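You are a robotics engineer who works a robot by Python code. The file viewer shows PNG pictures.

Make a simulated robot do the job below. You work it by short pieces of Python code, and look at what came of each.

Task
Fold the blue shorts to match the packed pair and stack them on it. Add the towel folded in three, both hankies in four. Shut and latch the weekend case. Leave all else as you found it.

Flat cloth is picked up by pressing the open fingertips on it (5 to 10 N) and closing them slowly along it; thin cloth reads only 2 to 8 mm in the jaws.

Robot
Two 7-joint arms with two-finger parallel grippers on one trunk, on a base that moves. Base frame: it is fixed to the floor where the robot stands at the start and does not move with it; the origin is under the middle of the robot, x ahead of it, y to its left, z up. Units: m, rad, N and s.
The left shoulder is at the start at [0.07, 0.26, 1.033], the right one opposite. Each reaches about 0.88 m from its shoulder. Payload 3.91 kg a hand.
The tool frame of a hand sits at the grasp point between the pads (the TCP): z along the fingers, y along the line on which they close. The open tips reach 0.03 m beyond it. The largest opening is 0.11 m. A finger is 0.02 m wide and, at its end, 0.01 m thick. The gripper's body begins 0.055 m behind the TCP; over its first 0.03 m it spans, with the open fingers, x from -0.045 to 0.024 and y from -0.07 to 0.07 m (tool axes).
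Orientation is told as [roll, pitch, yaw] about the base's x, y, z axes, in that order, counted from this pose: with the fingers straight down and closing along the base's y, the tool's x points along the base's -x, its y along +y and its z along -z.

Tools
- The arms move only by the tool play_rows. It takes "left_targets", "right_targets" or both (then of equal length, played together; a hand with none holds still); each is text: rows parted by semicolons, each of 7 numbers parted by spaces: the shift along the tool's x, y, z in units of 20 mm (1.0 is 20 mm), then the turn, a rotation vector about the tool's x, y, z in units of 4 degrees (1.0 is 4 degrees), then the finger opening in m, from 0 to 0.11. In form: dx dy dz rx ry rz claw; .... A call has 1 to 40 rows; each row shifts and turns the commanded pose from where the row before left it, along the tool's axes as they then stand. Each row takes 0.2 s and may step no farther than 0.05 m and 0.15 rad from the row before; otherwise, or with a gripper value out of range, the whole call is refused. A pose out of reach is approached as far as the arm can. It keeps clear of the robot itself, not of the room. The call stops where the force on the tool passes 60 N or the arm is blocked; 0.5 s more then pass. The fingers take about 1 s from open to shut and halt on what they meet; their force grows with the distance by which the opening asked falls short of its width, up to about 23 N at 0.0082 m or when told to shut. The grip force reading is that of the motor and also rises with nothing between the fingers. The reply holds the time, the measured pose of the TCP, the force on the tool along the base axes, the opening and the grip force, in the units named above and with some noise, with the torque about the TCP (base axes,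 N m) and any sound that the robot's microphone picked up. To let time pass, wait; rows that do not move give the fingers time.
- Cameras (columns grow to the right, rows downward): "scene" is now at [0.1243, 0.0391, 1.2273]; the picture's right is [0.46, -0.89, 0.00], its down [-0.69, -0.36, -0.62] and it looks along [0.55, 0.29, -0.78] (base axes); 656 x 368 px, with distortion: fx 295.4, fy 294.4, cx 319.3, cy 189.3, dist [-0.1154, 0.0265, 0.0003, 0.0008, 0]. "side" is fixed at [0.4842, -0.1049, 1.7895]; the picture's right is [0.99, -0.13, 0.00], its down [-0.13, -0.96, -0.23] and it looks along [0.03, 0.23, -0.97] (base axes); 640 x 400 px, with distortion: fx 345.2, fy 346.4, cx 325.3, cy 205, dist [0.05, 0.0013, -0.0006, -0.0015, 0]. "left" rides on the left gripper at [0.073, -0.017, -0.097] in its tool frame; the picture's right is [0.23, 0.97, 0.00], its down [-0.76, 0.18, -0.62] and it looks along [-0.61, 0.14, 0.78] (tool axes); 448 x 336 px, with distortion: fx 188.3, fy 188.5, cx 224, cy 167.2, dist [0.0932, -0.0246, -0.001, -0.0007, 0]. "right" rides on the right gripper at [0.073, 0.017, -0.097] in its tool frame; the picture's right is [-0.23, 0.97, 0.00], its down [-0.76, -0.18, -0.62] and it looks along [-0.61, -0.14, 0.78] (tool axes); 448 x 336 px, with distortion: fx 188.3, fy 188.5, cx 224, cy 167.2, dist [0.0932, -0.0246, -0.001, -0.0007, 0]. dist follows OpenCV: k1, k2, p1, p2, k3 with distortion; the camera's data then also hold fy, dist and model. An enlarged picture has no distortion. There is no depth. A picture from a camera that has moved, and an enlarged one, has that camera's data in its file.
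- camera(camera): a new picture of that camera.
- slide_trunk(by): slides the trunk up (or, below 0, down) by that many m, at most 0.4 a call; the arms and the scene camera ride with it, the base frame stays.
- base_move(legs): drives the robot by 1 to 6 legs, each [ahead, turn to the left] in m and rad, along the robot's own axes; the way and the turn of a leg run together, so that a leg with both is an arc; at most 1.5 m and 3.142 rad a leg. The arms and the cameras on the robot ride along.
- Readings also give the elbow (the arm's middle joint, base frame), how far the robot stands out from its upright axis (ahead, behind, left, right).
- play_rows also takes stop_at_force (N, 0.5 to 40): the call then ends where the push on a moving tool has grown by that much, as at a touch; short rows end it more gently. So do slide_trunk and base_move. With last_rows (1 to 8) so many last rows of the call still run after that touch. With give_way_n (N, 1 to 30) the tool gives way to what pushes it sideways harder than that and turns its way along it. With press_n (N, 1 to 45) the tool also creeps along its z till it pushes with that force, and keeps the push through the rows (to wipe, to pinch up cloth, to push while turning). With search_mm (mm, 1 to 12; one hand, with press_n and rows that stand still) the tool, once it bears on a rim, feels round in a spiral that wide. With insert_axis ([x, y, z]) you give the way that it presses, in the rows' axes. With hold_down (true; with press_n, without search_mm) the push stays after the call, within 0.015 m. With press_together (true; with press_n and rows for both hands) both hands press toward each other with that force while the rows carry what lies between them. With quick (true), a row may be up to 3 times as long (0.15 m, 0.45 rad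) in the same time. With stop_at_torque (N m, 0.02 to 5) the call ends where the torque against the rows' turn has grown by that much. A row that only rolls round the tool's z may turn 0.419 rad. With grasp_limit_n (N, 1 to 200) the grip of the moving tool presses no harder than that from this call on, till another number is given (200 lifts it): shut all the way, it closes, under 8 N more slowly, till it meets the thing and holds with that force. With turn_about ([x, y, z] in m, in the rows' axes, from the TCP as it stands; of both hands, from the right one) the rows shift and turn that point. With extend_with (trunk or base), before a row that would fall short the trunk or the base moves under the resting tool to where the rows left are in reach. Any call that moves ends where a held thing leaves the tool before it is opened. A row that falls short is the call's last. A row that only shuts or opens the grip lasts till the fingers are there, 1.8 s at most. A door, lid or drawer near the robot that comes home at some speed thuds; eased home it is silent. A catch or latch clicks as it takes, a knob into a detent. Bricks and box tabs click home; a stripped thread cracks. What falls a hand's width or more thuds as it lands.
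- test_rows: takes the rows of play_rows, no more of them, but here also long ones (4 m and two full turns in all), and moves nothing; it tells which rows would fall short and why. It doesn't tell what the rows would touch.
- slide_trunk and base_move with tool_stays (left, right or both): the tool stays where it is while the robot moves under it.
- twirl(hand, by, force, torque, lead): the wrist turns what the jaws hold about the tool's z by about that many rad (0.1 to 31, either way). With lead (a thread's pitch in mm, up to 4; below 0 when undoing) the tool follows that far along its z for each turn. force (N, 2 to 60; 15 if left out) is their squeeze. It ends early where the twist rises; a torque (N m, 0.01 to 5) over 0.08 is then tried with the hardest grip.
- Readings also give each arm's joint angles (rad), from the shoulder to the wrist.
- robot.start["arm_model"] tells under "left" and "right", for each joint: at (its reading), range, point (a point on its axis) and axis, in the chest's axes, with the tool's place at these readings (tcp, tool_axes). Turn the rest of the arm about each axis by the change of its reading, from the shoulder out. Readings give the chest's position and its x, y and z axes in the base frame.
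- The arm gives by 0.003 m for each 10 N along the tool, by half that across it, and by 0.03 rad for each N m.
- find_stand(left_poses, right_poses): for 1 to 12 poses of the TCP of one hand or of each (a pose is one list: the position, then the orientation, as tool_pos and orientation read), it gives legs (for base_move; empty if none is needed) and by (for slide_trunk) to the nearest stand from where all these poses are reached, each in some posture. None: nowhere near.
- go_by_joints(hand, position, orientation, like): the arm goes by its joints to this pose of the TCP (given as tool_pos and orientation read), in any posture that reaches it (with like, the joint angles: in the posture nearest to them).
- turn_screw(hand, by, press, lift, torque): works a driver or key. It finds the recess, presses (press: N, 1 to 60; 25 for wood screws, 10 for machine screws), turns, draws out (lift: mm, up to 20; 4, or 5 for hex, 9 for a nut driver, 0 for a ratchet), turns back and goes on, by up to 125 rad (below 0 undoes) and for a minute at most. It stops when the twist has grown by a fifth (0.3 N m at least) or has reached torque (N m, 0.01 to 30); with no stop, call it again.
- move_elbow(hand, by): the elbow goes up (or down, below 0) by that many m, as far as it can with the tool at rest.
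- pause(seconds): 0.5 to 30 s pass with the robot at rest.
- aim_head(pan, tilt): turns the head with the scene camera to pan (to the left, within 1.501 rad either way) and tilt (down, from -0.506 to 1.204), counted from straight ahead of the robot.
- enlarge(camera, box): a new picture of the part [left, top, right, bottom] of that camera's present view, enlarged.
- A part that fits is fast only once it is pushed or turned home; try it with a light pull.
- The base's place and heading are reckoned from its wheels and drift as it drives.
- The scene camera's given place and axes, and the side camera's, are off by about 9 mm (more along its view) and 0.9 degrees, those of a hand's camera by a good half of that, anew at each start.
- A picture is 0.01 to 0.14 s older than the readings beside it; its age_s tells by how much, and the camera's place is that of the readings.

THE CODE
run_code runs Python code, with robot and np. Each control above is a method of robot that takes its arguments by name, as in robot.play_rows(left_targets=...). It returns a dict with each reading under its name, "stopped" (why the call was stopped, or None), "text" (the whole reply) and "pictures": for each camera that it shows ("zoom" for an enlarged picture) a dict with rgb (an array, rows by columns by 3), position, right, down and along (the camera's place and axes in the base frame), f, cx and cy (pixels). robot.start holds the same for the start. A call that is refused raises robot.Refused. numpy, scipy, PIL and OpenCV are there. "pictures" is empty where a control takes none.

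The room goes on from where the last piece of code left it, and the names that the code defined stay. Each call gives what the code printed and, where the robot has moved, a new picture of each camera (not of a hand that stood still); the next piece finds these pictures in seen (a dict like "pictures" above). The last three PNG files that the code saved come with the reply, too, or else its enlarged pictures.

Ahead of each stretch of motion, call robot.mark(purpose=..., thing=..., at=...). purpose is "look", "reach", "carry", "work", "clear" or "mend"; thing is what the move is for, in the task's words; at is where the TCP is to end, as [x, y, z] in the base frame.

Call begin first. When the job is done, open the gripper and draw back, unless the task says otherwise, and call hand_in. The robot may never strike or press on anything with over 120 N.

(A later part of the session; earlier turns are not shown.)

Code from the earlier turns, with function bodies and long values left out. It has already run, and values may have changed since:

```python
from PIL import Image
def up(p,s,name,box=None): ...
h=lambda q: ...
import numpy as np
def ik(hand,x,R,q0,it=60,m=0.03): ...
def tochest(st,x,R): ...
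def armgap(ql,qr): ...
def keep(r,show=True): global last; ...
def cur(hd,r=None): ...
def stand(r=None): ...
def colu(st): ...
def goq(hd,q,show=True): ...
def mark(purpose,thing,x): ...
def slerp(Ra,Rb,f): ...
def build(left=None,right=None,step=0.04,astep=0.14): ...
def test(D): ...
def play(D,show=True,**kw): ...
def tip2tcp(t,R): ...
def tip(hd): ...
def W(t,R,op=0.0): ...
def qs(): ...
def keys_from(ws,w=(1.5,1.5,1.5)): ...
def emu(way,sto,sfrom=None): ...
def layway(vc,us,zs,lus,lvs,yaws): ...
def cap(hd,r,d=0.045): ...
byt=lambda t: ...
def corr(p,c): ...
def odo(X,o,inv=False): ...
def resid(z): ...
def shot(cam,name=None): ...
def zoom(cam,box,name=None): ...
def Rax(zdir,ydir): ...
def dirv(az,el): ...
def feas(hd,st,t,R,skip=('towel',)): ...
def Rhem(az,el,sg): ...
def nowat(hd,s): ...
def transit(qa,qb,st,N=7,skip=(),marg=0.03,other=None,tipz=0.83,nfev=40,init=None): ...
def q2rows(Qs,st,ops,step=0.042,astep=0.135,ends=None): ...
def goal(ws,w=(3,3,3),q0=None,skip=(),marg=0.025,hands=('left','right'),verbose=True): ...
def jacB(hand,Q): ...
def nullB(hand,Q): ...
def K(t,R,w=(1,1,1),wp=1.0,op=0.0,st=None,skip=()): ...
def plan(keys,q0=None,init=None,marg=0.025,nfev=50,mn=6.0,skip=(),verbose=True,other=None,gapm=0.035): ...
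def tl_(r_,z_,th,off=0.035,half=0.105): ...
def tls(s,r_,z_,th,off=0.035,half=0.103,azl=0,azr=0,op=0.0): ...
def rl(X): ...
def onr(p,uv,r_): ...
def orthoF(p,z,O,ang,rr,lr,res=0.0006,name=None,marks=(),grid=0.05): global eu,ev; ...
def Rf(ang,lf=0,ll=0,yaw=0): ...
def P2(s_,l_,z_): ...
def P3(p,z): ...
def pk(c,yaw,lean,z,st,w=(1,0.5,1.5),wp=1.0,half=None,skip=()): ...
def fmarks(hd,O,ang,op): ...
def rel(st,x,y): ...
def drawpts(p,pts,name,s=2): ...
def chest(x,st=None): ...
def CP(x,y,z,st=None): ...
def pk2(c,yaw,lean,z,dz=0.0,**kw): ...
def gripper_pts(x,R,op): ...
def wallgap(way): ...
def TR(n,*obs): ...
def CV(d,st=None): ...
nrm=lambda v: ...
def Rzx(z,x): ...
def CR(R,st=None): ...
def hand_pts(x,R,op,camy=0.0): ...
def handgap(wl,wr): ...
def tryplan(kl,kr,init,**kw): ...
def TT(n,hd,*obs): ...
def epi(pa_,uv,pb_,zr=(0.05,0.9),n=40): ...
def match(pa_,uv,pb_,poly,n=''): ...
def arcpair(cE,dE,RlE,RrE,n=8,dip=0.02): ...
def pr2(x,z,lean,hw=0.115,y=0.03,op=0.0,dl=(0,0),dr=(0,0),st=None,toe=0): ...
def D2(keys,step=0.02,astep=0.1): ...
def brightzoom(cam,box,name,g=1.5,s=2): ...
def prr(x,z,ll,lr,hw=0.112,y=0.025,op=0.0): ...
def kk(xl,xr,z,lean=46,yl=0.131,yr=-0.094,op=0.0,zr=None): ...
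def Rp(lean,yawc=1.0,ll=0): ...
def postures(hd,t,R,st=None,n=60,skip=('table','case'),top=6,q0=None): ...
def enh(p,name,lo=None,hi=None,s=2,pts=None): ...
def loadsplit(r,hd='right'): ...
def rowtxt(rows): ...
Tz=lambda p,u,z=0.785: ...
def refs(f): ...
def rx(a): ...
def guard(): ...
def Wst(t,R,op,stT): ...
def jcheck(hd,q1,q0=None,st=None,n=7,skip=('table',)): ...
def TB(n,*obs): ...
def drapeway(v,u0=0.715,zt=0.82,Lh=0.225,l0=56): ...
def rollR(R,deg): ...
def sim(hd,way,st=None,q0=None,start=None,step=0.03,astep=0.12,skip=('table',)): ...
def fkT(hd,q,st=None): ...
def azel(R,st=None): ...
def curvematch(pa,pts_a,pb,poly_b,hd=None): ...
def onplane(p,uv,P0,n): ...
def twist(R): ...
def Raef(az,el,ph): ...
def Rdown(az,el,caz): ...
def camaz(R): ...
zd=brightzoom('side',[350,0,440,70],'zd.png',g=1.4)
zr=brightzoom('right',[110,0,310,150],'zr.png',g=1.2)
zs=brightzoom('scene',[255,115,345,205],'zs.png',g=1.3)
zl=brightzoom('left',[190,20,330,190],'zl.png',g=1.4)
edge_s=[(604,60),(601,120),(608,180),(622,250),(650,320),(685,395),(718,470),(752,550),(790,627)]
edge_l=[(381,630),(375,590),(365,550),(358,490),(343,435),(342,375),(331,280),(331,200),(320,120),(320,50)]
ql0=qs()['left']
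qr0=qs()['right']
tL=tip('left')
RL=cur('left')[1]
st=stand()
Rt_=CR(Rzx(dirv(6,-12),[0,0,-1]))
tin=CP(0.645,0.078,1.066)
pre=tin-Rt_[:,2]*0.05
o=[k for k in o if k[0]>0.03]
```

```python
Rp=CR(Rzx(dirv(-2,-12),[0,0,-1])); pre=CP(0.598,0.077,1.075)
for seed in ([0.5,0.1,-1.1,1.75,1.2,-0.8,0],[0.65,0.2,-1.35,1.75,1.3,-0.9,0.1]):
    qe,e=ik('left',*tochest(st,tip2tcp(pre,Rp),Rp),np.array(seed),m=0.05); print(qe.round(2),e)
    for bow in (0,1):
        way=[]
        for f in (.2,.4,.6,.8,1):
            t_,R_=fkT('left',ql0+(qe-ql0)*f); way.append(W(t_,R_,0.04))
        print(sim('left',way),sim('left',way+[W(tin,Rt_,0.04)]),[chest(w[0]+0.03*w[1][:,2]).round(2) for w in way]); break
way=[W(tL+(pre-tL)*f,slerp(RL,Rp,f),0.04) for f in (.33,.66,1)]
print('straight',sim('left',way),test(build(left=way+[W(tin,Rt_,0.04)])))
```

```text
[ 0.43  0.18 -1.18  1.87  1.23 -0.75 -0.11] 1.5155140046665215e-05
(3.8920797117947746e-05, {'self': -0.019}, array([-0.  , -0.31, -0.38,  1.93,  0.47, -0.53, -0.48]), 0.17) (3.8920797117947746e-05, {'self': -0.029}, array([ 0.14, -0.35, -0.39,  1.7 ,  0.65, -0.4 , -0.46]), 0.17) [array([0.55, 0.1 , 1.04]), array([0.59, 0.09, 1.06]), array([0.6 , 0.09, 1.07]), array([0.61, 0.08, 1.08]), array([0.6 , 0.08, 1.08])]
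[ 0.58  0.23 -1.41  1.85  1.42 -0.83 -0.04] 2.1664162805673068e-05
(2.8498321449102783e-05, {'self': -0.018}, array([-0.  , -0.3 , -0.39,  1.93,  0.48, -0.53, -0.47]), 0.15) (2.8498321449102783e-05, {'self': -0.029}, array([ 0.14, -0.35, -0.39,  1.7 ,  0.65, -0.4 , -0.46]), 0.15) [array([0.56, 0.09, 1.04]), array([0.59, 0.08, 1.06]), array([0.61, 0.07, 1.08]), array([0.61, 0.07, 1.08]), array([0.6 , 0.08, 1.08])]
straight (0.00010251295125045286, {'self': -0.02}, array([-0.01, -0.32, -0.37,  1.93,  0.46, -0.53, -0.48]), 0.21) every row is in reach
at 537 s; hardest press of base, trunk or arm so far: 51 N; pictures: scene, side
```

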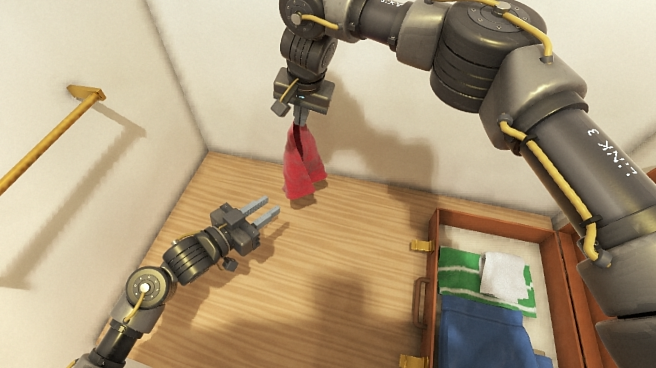

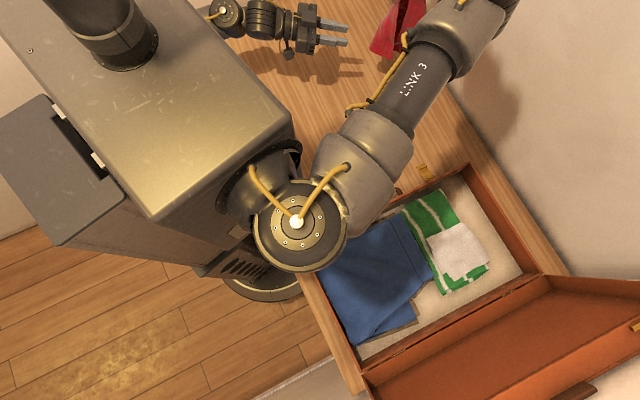

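```python
Rp=CR(Rzx(dirv(-5,-12),[0,0,-1])); pre=CP(0.578,0.08,1.079)
qe,e=ik('left',*tochest(st,tip2tcp(pre,Rp),Rp),np.array([0.5,0.22,-1.3,1.9,1.3,-0.8,-0.05]),m=0.05); print(qe.round(2),e)
for f in np.linspace(0,1,7):
    q=ql0+(qe-ql0)*f; t_,R_=fkT('left',q); print(chest(t_).round(3),azel(R_),'armgap %.3f'%armgap(q,qr0))
jcheck('left',qe,n=3)
if e<0.001:
    mark('reach','red hanky',tip2tcp(pre,Rp)); r=goq('left',qe)
    zs=brightzoom('scene',[245,115,335,205],'zs.png',g=1.3); zl=brightzoom('left',[120,20,340,190],'zl.png',g=1.4); zr=brightzoom('right',[110,0,330,160],'zr.png',g=1.2)
```

```text
[ 0.48  0.25 -1.32  1.96  1.32 -0.79 -0.1 ] 1.5331785354052963e-06
[0.505 0.115 1.009] az -42 el -12 x[-0.15  0.14 -0.98] armgap 0.196
[0.545 0.099 1.039] az -34 el -8 x[-0.09  0.12 -0.99] armgap 0.154
[0.571 0.089 1.063] az -26 el -6 x[-0.06  0.1  -0.99] armgap 0.121
[0.586 0.083 1.08 ] az -20 el -5 x[-0.07  0.08 -0.99] armgap 0.098
[0.592 0.08  1.088] az -14 el -6 x[-0.09  0.06 -0.99] armgap 0.085
[0.588 0.079 1.087] az -9 el -9 x[-0.14  0.04 -0.99] armgap 0.082
[0.578 0.08  1.079] az -5 el -12 x[-0.21  0.02 -0.98] armgap 0.087
l [0.764 0.288 1.009] cam 0.106 self 0.132
l [0.85  0.277 1.08 ] cam 0.093 self 0.107
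l [0.843 0.272 1.079] cam 0.076 self 0.093
t 539.4 stopped: None stand [0.302 0.052 0.249 1.382]
  l [0.8134 0.2675 1.085 ] lean [78. 38.] yaw9 open 0.0296 grip 0.2 F [-0.4 -0.4 -0.1] q [ 0.5   0.26 -1.34  1.96  1.35 -0.79 -0.1 ] cam 0.075
  r [0.9136 0.255  1.1565] lean [12. 11.] yaw-0 open 0.0018 grip 23.2 F [ 0.8  0.5 -0.1] q [ 1.66 -0.14 -1.63  0.92 -1.33 -0.04  2.92] wallB 0.115
   > hardest press of base, trunk or arm so far: 51 N
at 539 s; hardest press of base, trunk or arm so far: 51 N; pictures: scene, left, side, zs.png, zl.png, zr.png
```

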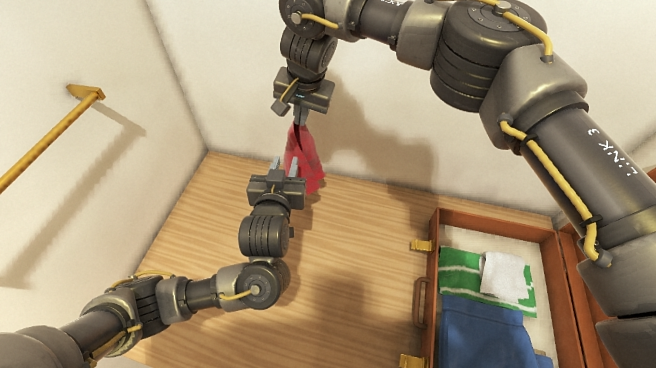

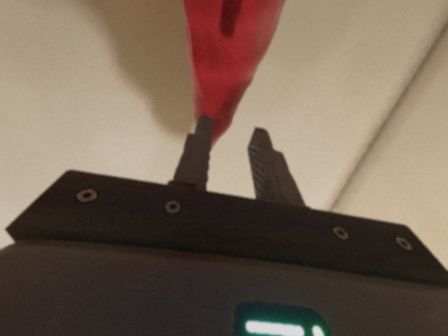

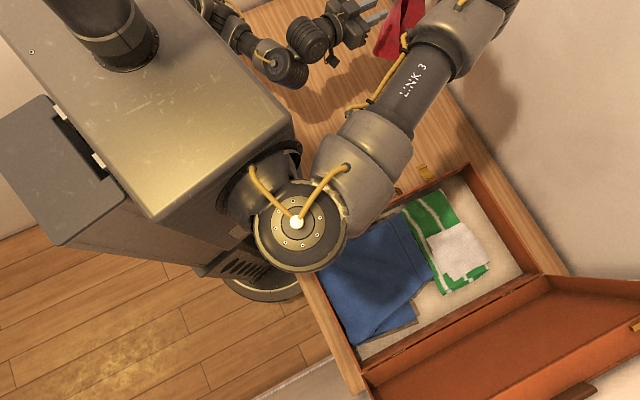

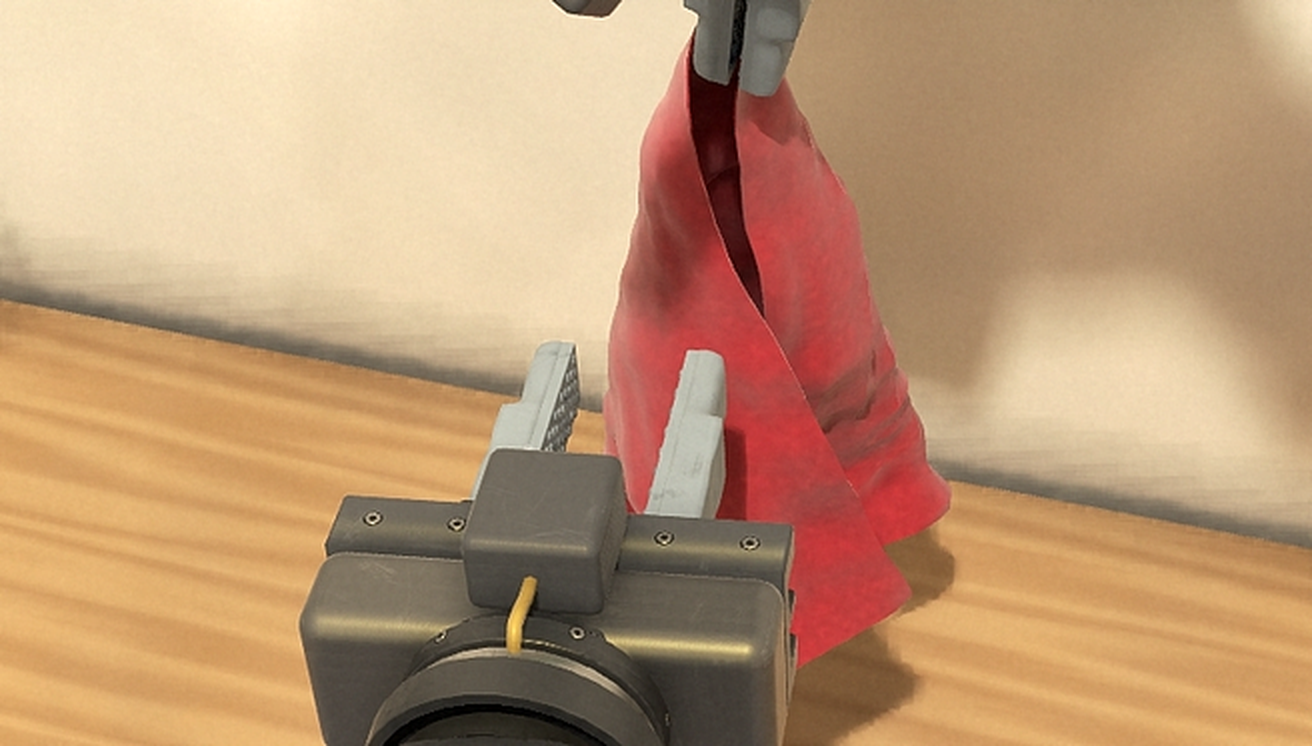

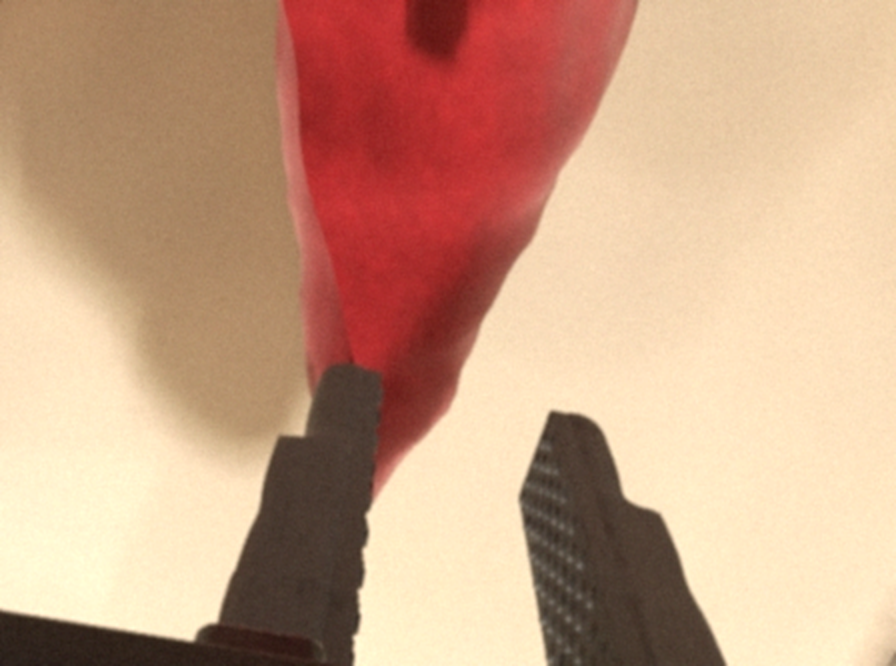

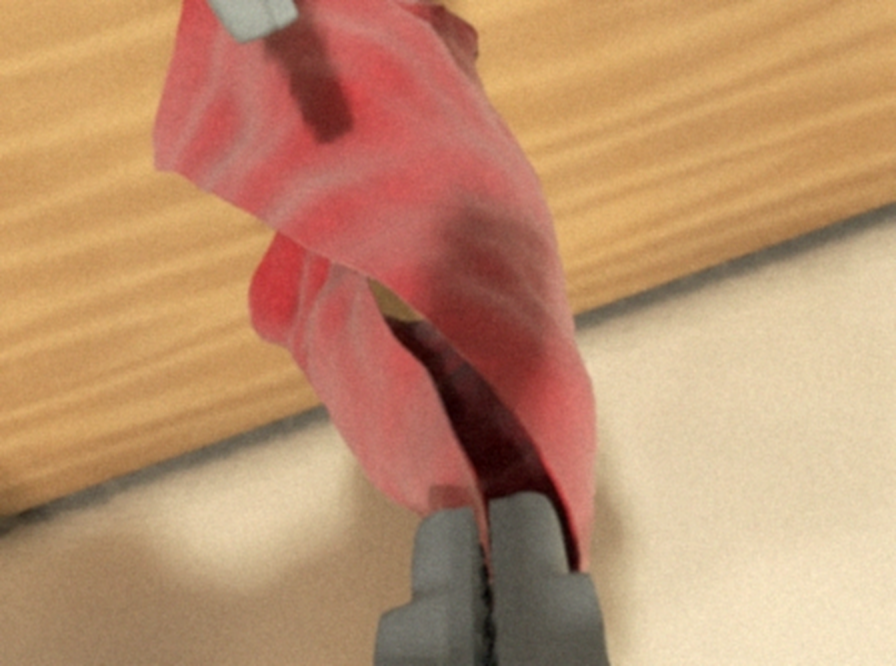

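```python
ims=[]
for i in range(4):
    keep(robot.pause(seconds=1.5),False); p=zoom('scene',[265,115,345,205]); ims.append(p['rgb'][:,180:500])
Image.fromarray(np.concatenate(ims,axis=1)).save('seq.png')
zs=brightzoom('scene',[245,115,335,205],'zs.png',g=1.3); zd=brightzoom('side',[350,0,440,70],'zd.png',g=1.4)
```

```text
at 545 s; hardest press of base, trunk or arm so far: 51 N; pictures: scene, side, seq.png, zs.png, zd.png
```

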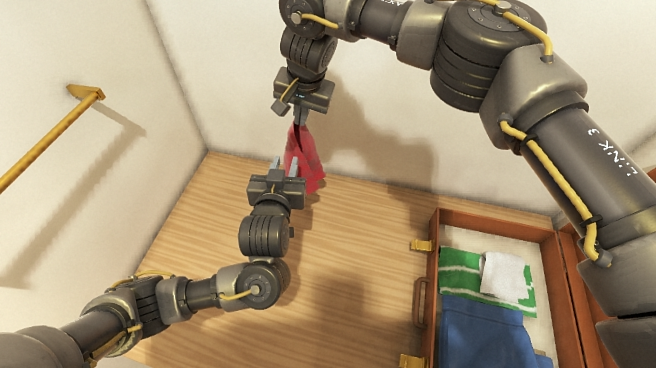

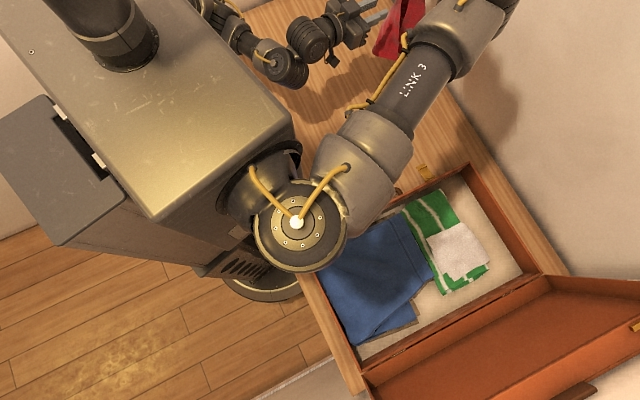

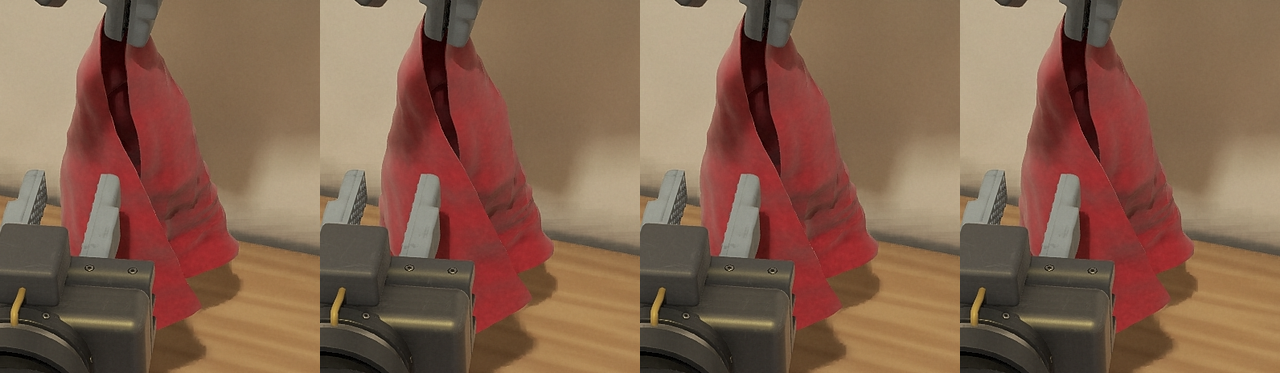

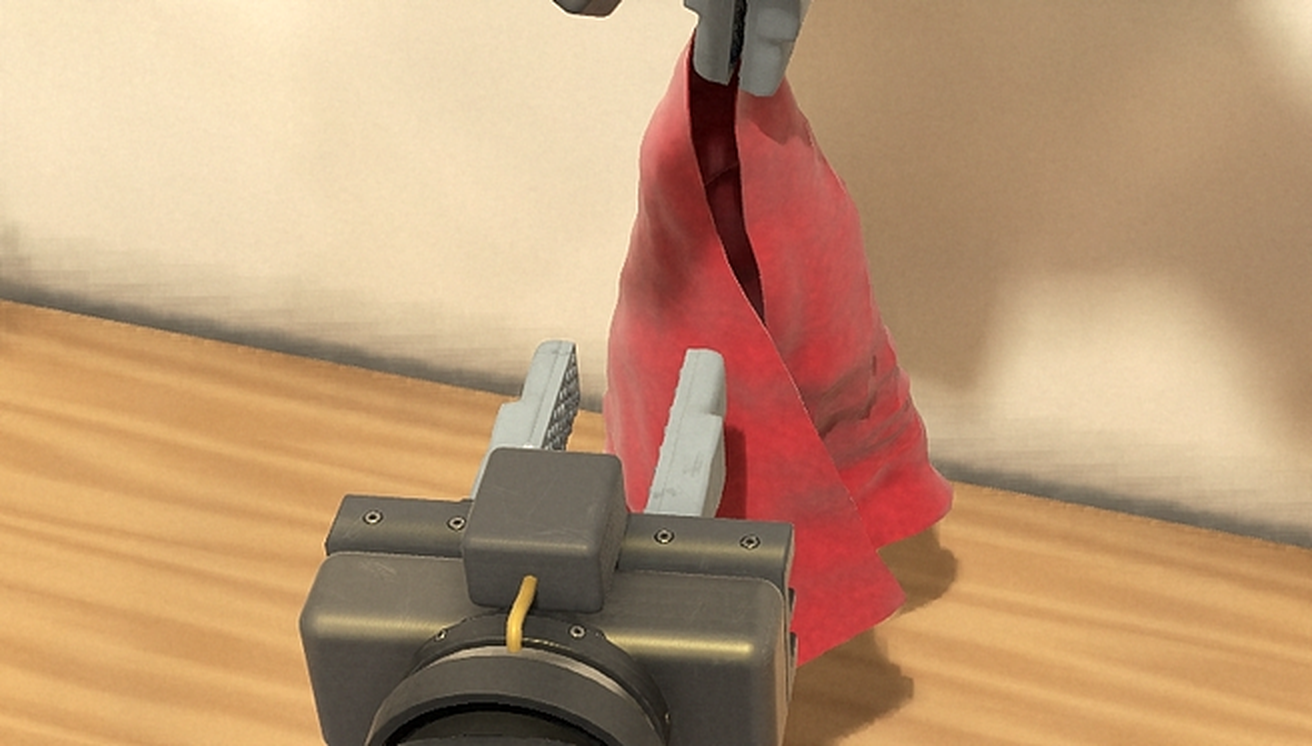

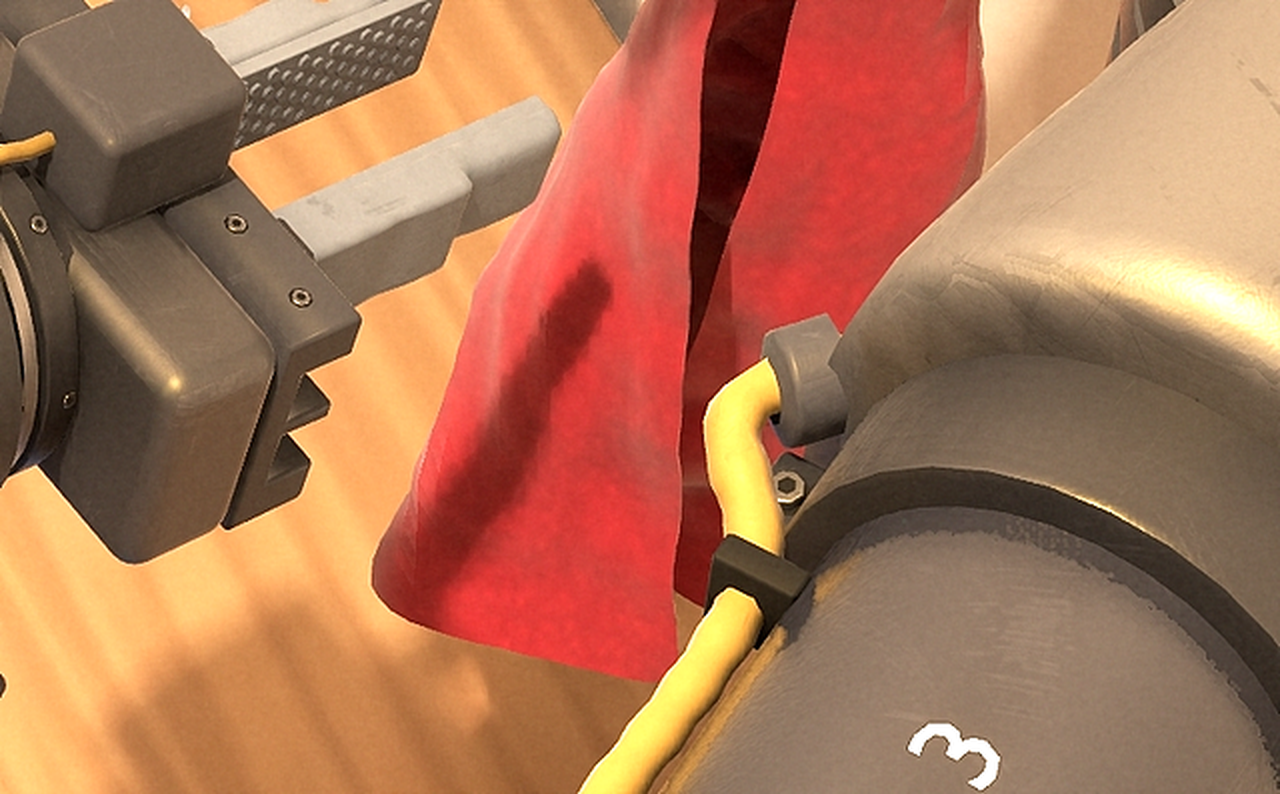

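```python
Rt_=CR(Rzx(dirv(3,-12),[0,0,-1]))
way=[W(CP(0.605,0.070,1.075),slerp(cur('left')[1],Rt_,0.6),0.05),W(CP(0.642,0.0715,1.068),Rt_,0.05),W(CP(0.643,0.0715,1.068),Rt_,0.036),W(CP(0.645,0.072,1.067),Rt_,0.02),W(CP(0.649,0.072,1.066),Rt_,0.007)]
print(sim('left',way),[handgap(w,W(tip('right'),cur('right')[1])).round(3) for w in way])
D=build(left=way,step=0.012,astep=0.1)
L=D['left']; D['left']=[(cur('left')[0],cur('left')[1],0.05)]+[(x,R,0.05) for x,R,o in L[:-3]]+[L[-3]]*2+[L[-2]]*2+[L[-1]]*2
print([round(o[2],3) for o in D['left']],test(D))
mark('reach','red hanky',way[-1][0]); r=play(D)
zs=brightzoom('scene',[245,115,335,205],'zs.png',g=1.3); zl=brightzoom('left',[120,0,340,170],'zl.png',g=1.4); zr=brightzoom('right',[110,0,330,160],'zr.png',g=1.2)
```

```text
(7.116282645074696e-05, {}, array([ 0.58,  0.13, -1.27,  1.62,  1.26, -0.81,  0.07]), 0.08) [np.float64(0.05), np.float64(0.044), np.float64(0.043), np.float64(0.044), np.float64(0.046)]
[0.05, 0.05, 0.05, 0.05, 0.05, 0.05, 0.05, 0.05, np.float64(0.036), np.float64(0.036), np.float64(0.02), np.float64(0.02), np.float64(0.007), np.float64(0.007)] every row is in reach
t 548.8 stopped: None stand [0.302 0.052 0.249 1.383]
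  l [0.8855 0.273  1.0726] lean [77. 54.] yaw17 open 0.007 grip 0.2 F [-0.4 -0.5 -0.3] q [ 0.46  0.07 -1.07  1.65  1.13 -0.71 -0.02] self 0.059
  r [0.9137 0.2548 1.1565] lean [12. 11.] yaw-0 open 0.0018 grip 22.9 F [ 0.7  0.5 -0.1] q [ 1.66 -0.14 -1.64  0.92 -1.33 -0.04  2.92] wallB 0.114
   > left joints allow a turn about the tool's z of: [3.142, -1.745]
   > hardest press of base, trunk or arm so far: 51 N
at 550 s; hardest press of base, trunk or arm so far: 51 N; pictures: scene, left, side, zs.png, zl.png, zr.png
```

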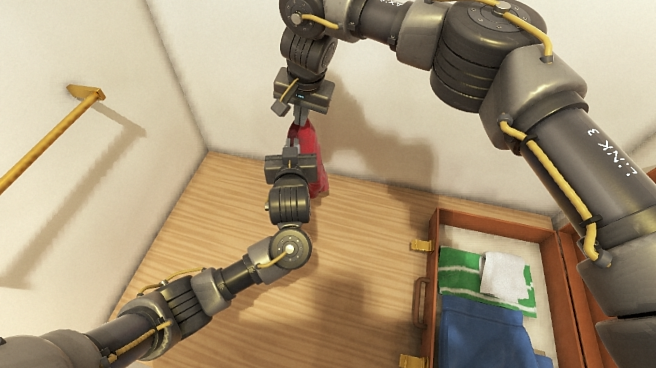

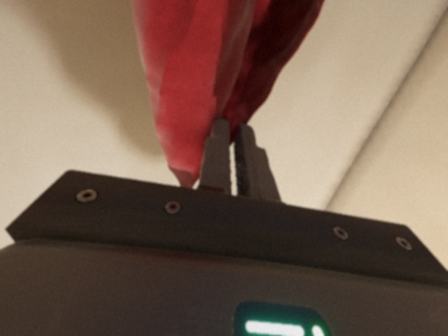

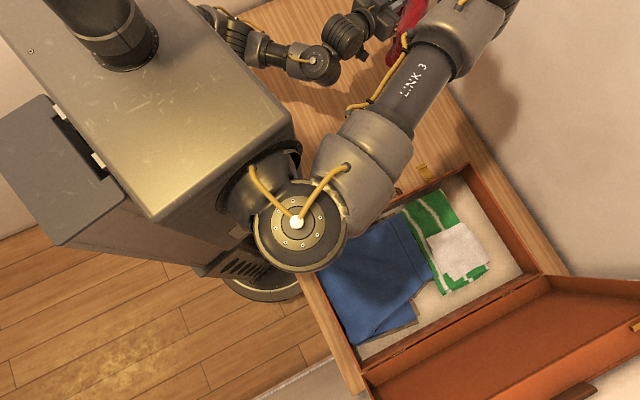

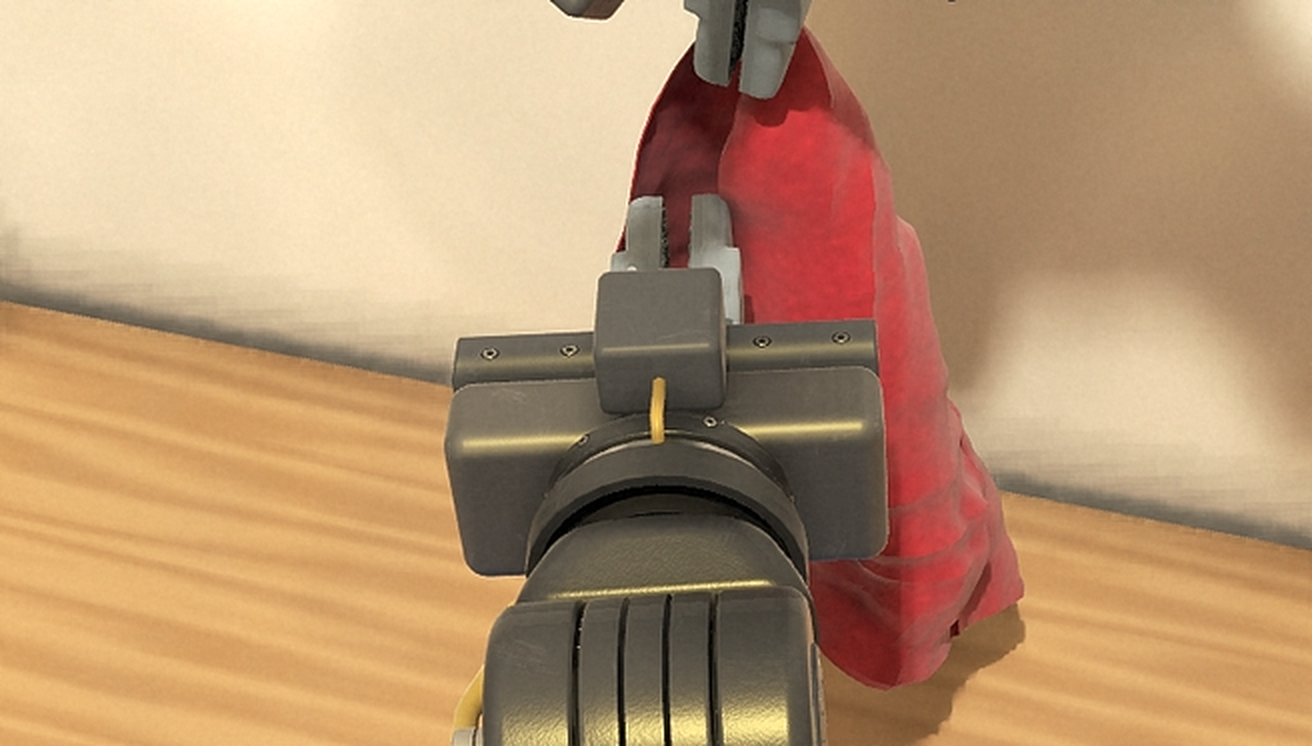

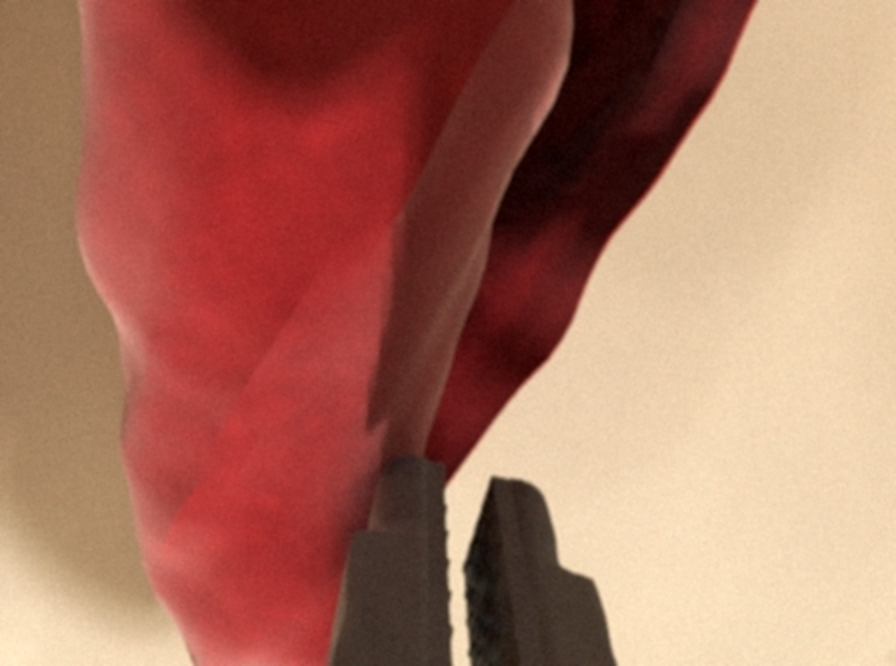

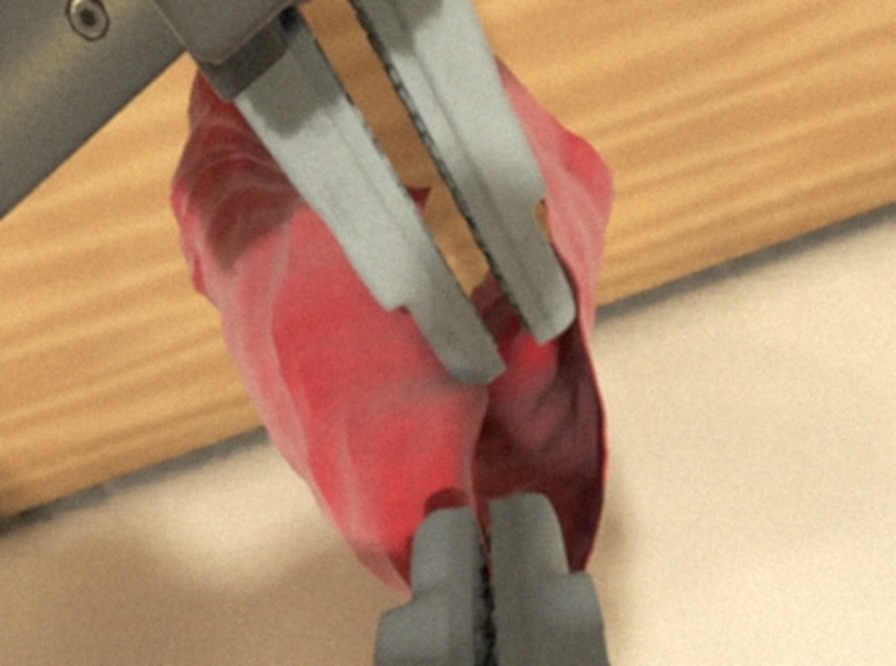

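```python
ims=[]
for i in range(3):
    keep(robot.pause(seconds=0.7),False); p=zoom('right',[110,0,330,160]); ims.append(p['rgb'])
Image.fromarray(np.concatenate(ims,axis=1)).save('seq.png')
zd=brightzoom('side',[340,0,450,90],'zd.png',g=1.4); pl=shot('left'); up(pl,2,'zl.png')
```

```text
at 556 s; hardest press of base, trunk or arm so far: 51 N; pictures: scene, side, seq.png, zd.png, zl.png
```

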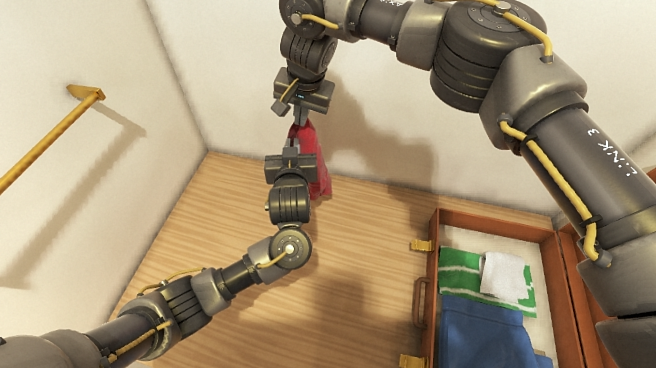

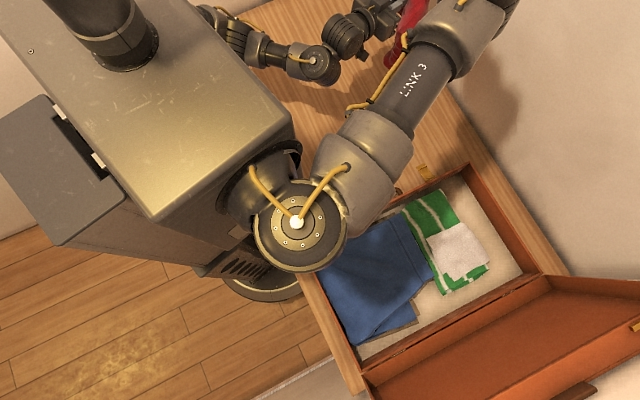

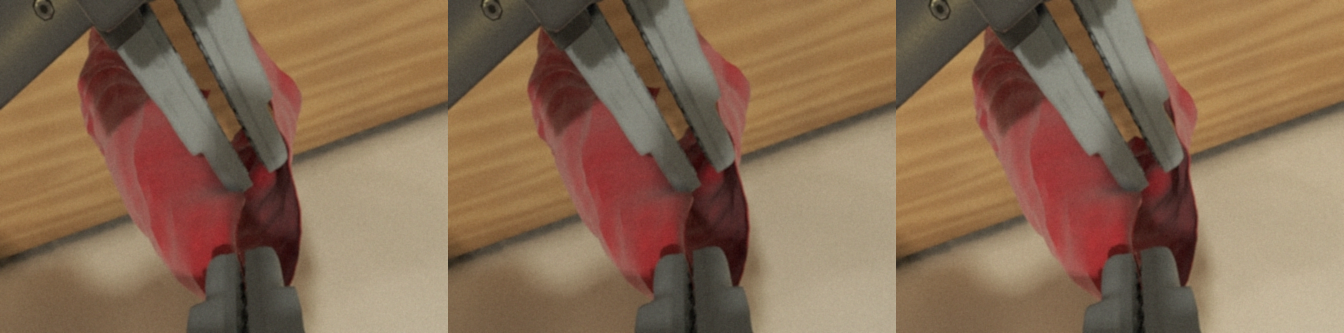

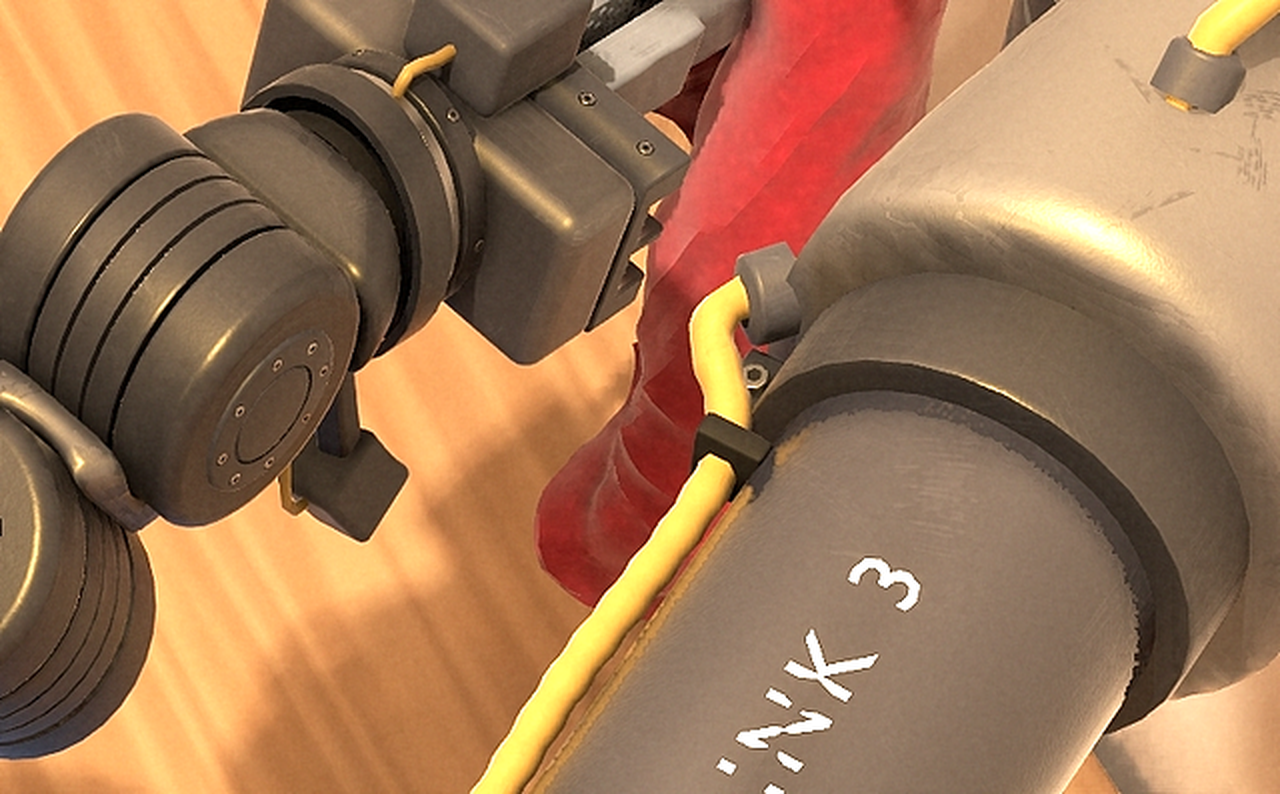

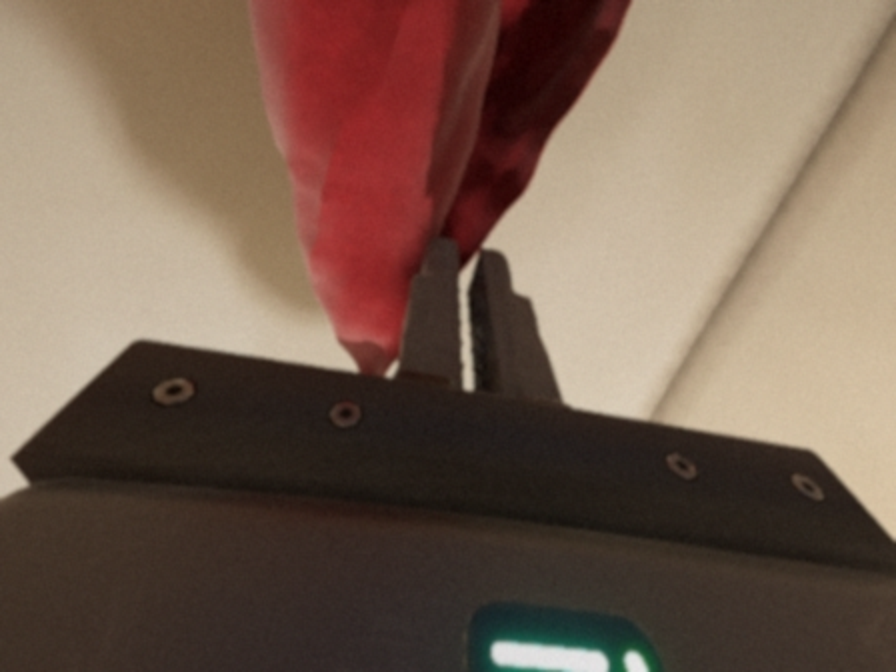

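```python
way=[W(CP(0.632,0.08,1.02),CR(Rzx(dirv(-3,-14),[0,0,-1])),0.015),W(CP(0.605,0.10,0.975),CR(Rzx(dirv(-10,-16),[0,0,-1])),0.03),W(CP(0.575,0.125,0.95),CR(Rzx(dirv(-16,-18),[0,0,-1])),0.03)]
print(sim('left',way,skip=()))
D=build(left=way,step=0.015,astep=0.1); print(test(D))
mark('reach','red hanky',way[-1][0]); r=play(D)
keep(robot.pause(seconds=1.5),False)
zs=brightzoom('scene',[245,115,345,215],'zs.png',g=1.3); pl=shot('left'); up(pl,2,'zl.png'); zr=brightzoom('right',[110,0,330,160],'zr.png',g=1.2)
```

```text
(1.3360190482930106e-05, {'self': 0.068}, array([ 0.3 ,  0.49, -1.13,  1.77,  0.61, -0.55,  0.48]), 0.1)
every row is in reach
t 559.1 stopped: None stand [0.302 0.052 0.249 1.383]
  l [0.7999 0.3157 0.9587] lean [72. -5.] yaw-2 open 0.0301 grip 0.0 F [-0.6 -0.3 -0.3] q [ 0.3   0.49 -1.11  1.77  0.6  -0.55  0.48] cam 0.094
  r [0.9136 0.2551 1.1565] lean [12. 11.] yaw-0 open 0.0018 grip 23.1 F [ 0.3  0.3 -0.1] q [ 1.66 -0.14 -1.64  0.92 -1.33 -0.04  2.92] wallB 0.115
   > left joints allow a turn about the tool's z of: [3.84, -3.142]
   > hardest press of base, trunk or arm so far: 51 N
at 561 s; hardest press of base, trunk or arm so far: 51 N; pictures: scene, left, side, zs.png, zl.png, zr.png
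```

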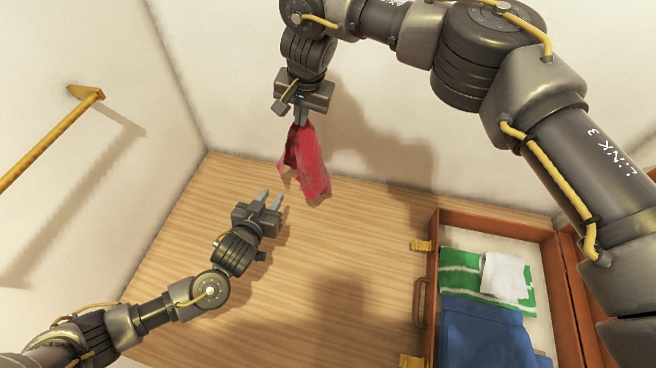

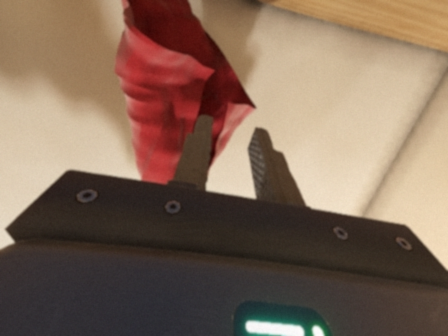

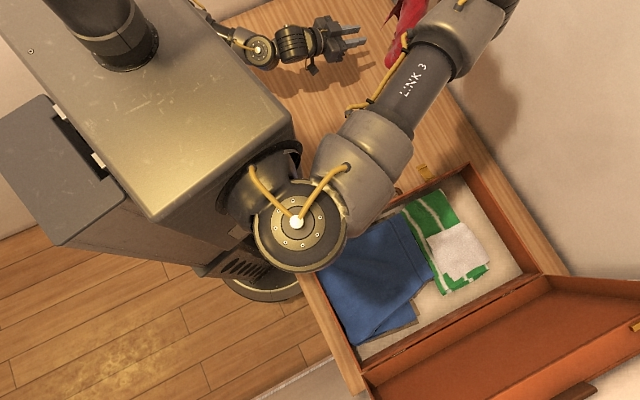

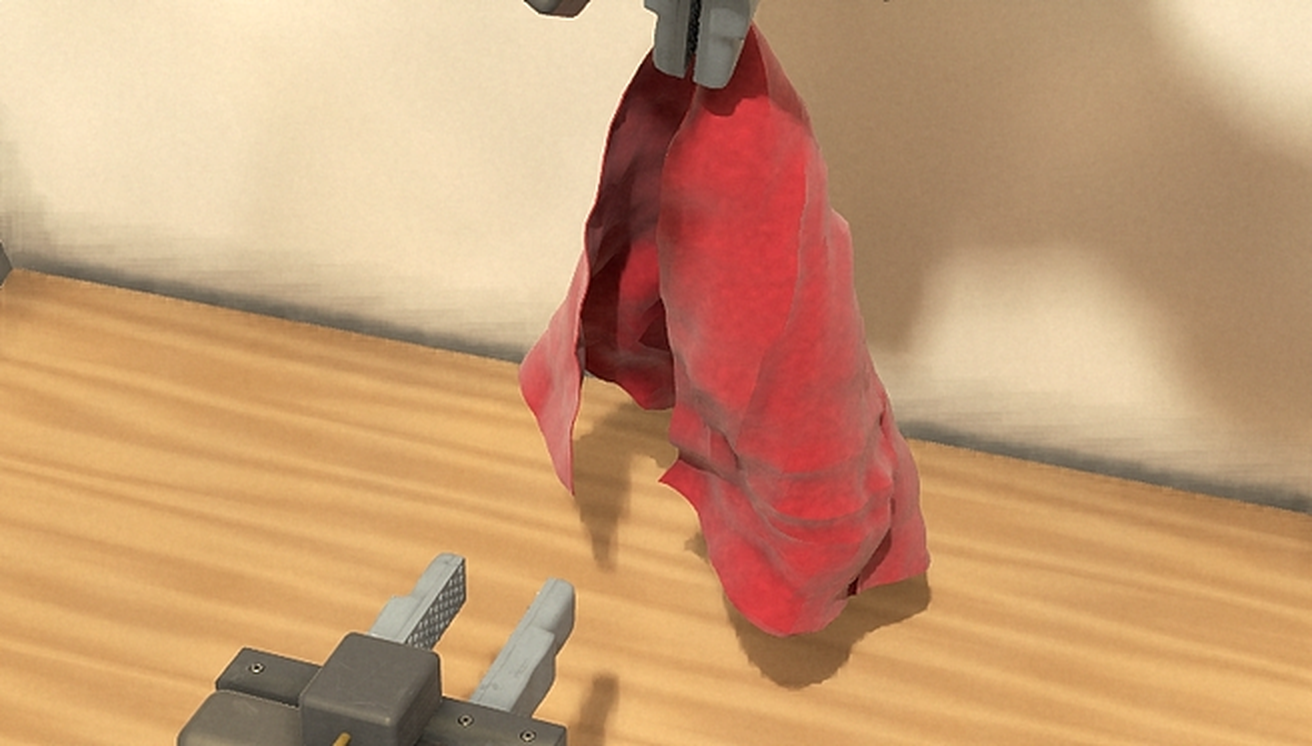

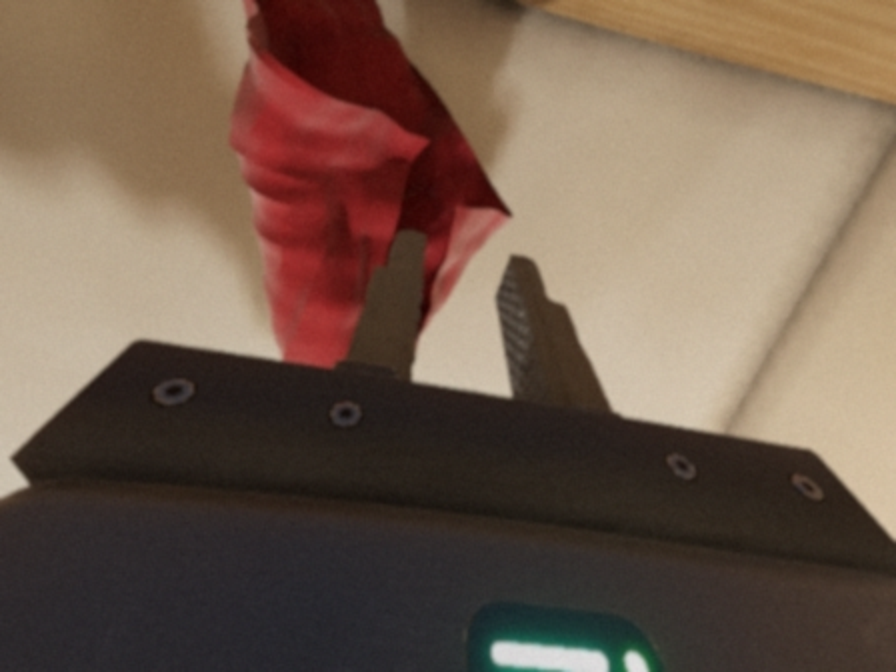

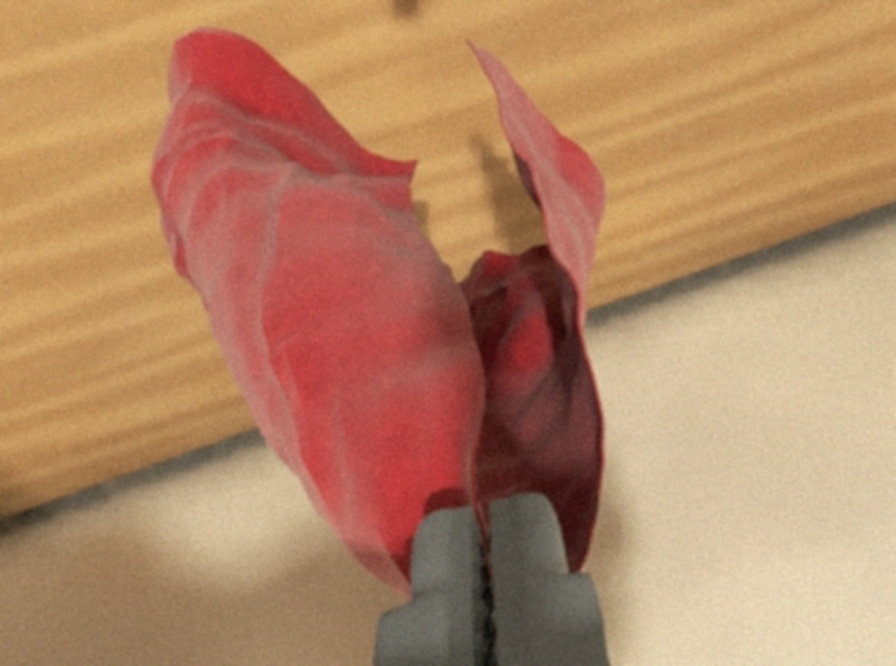

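```python
K2t=TT('K2','left',(zs,h((573,493))),(zr,h((469,41))),(pl,h((455,207))))
K2b=TT('K2 s+l','left',(zs,h((573,493))),(pl,h((455,207))))
Kf=TT('fold','left',(zs,h((519,375))),(zr,h((604,190))),(pl,h((511,215))))
print('K1 edge'); E=curvematch(zs,[(572,450),(580,400),(581,330),(588,260)],pl,[(455,207),(447,235),(437,270),(428,310),(420,335)],'left')
print('bottom'); Eb=curvematch(zs,[(555,455),(540,420)],pl,[(455,207),(480,207),(500,210),(511,215)],'left')
ims=[]
for i in range(4):
    keep(robot.pause(seconds=0.5),False); p=zoom('left',[170,50,290,150]); ims.append(p['rgb'])
Image.fromarray(np.clip(np.concatenate(ims,axis=1)*1.4,0,255).astype(np.uint8)).save('seq.png')
```

```text
K2 tool [ 0.0009 -0.0014  0.0623] chest [0.631 0.108 0.929] [0.001  0.0017 0.0012]
K2 s+l tool [ 0.0009 -0.0019  0.0637] chest [0.632 0.107 0.929] [0.0005 0.0005]
fold tool [-0.0136  0.0406  0.1146] chest [0.695 0.133 0.927] [0.0014 0.0017 0.0012]
K1 edge
(572, 450) [439. 262.] chest [0.631 0.104 0.957] tool [-0.0256 -0.0045  0.0541] err 0.0000
(580, 400) [435. 278.] chest [0.644 0.101 0.969] tool [-0.0416 -0.0039  0.0636] err 0.0000
(581, 330) [425. 319.] chest [0.653 0.099 0.997] tool [-0.0714 -0.004   0.0636] err 0.0000
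(588, 260) [420. 335.] chest [0.67  0.095 1.015] tool [-0.094  -0.0031  0.0742] err 0.0008
bottom
(555, 455) [479. 207.] chest [0.653 0.116 0.926] tool [-0.002   0.0124  0.081 ] err 0.0001
(540, 420) [495. 209.] chest [0.671 0.123 0.925] tool [-0.0062  0.0244  0.0957] err 0.0000
at 563 s; hardest press of base, trunk or arm so far: 51 N; pictures: scene, side, seq.png
```

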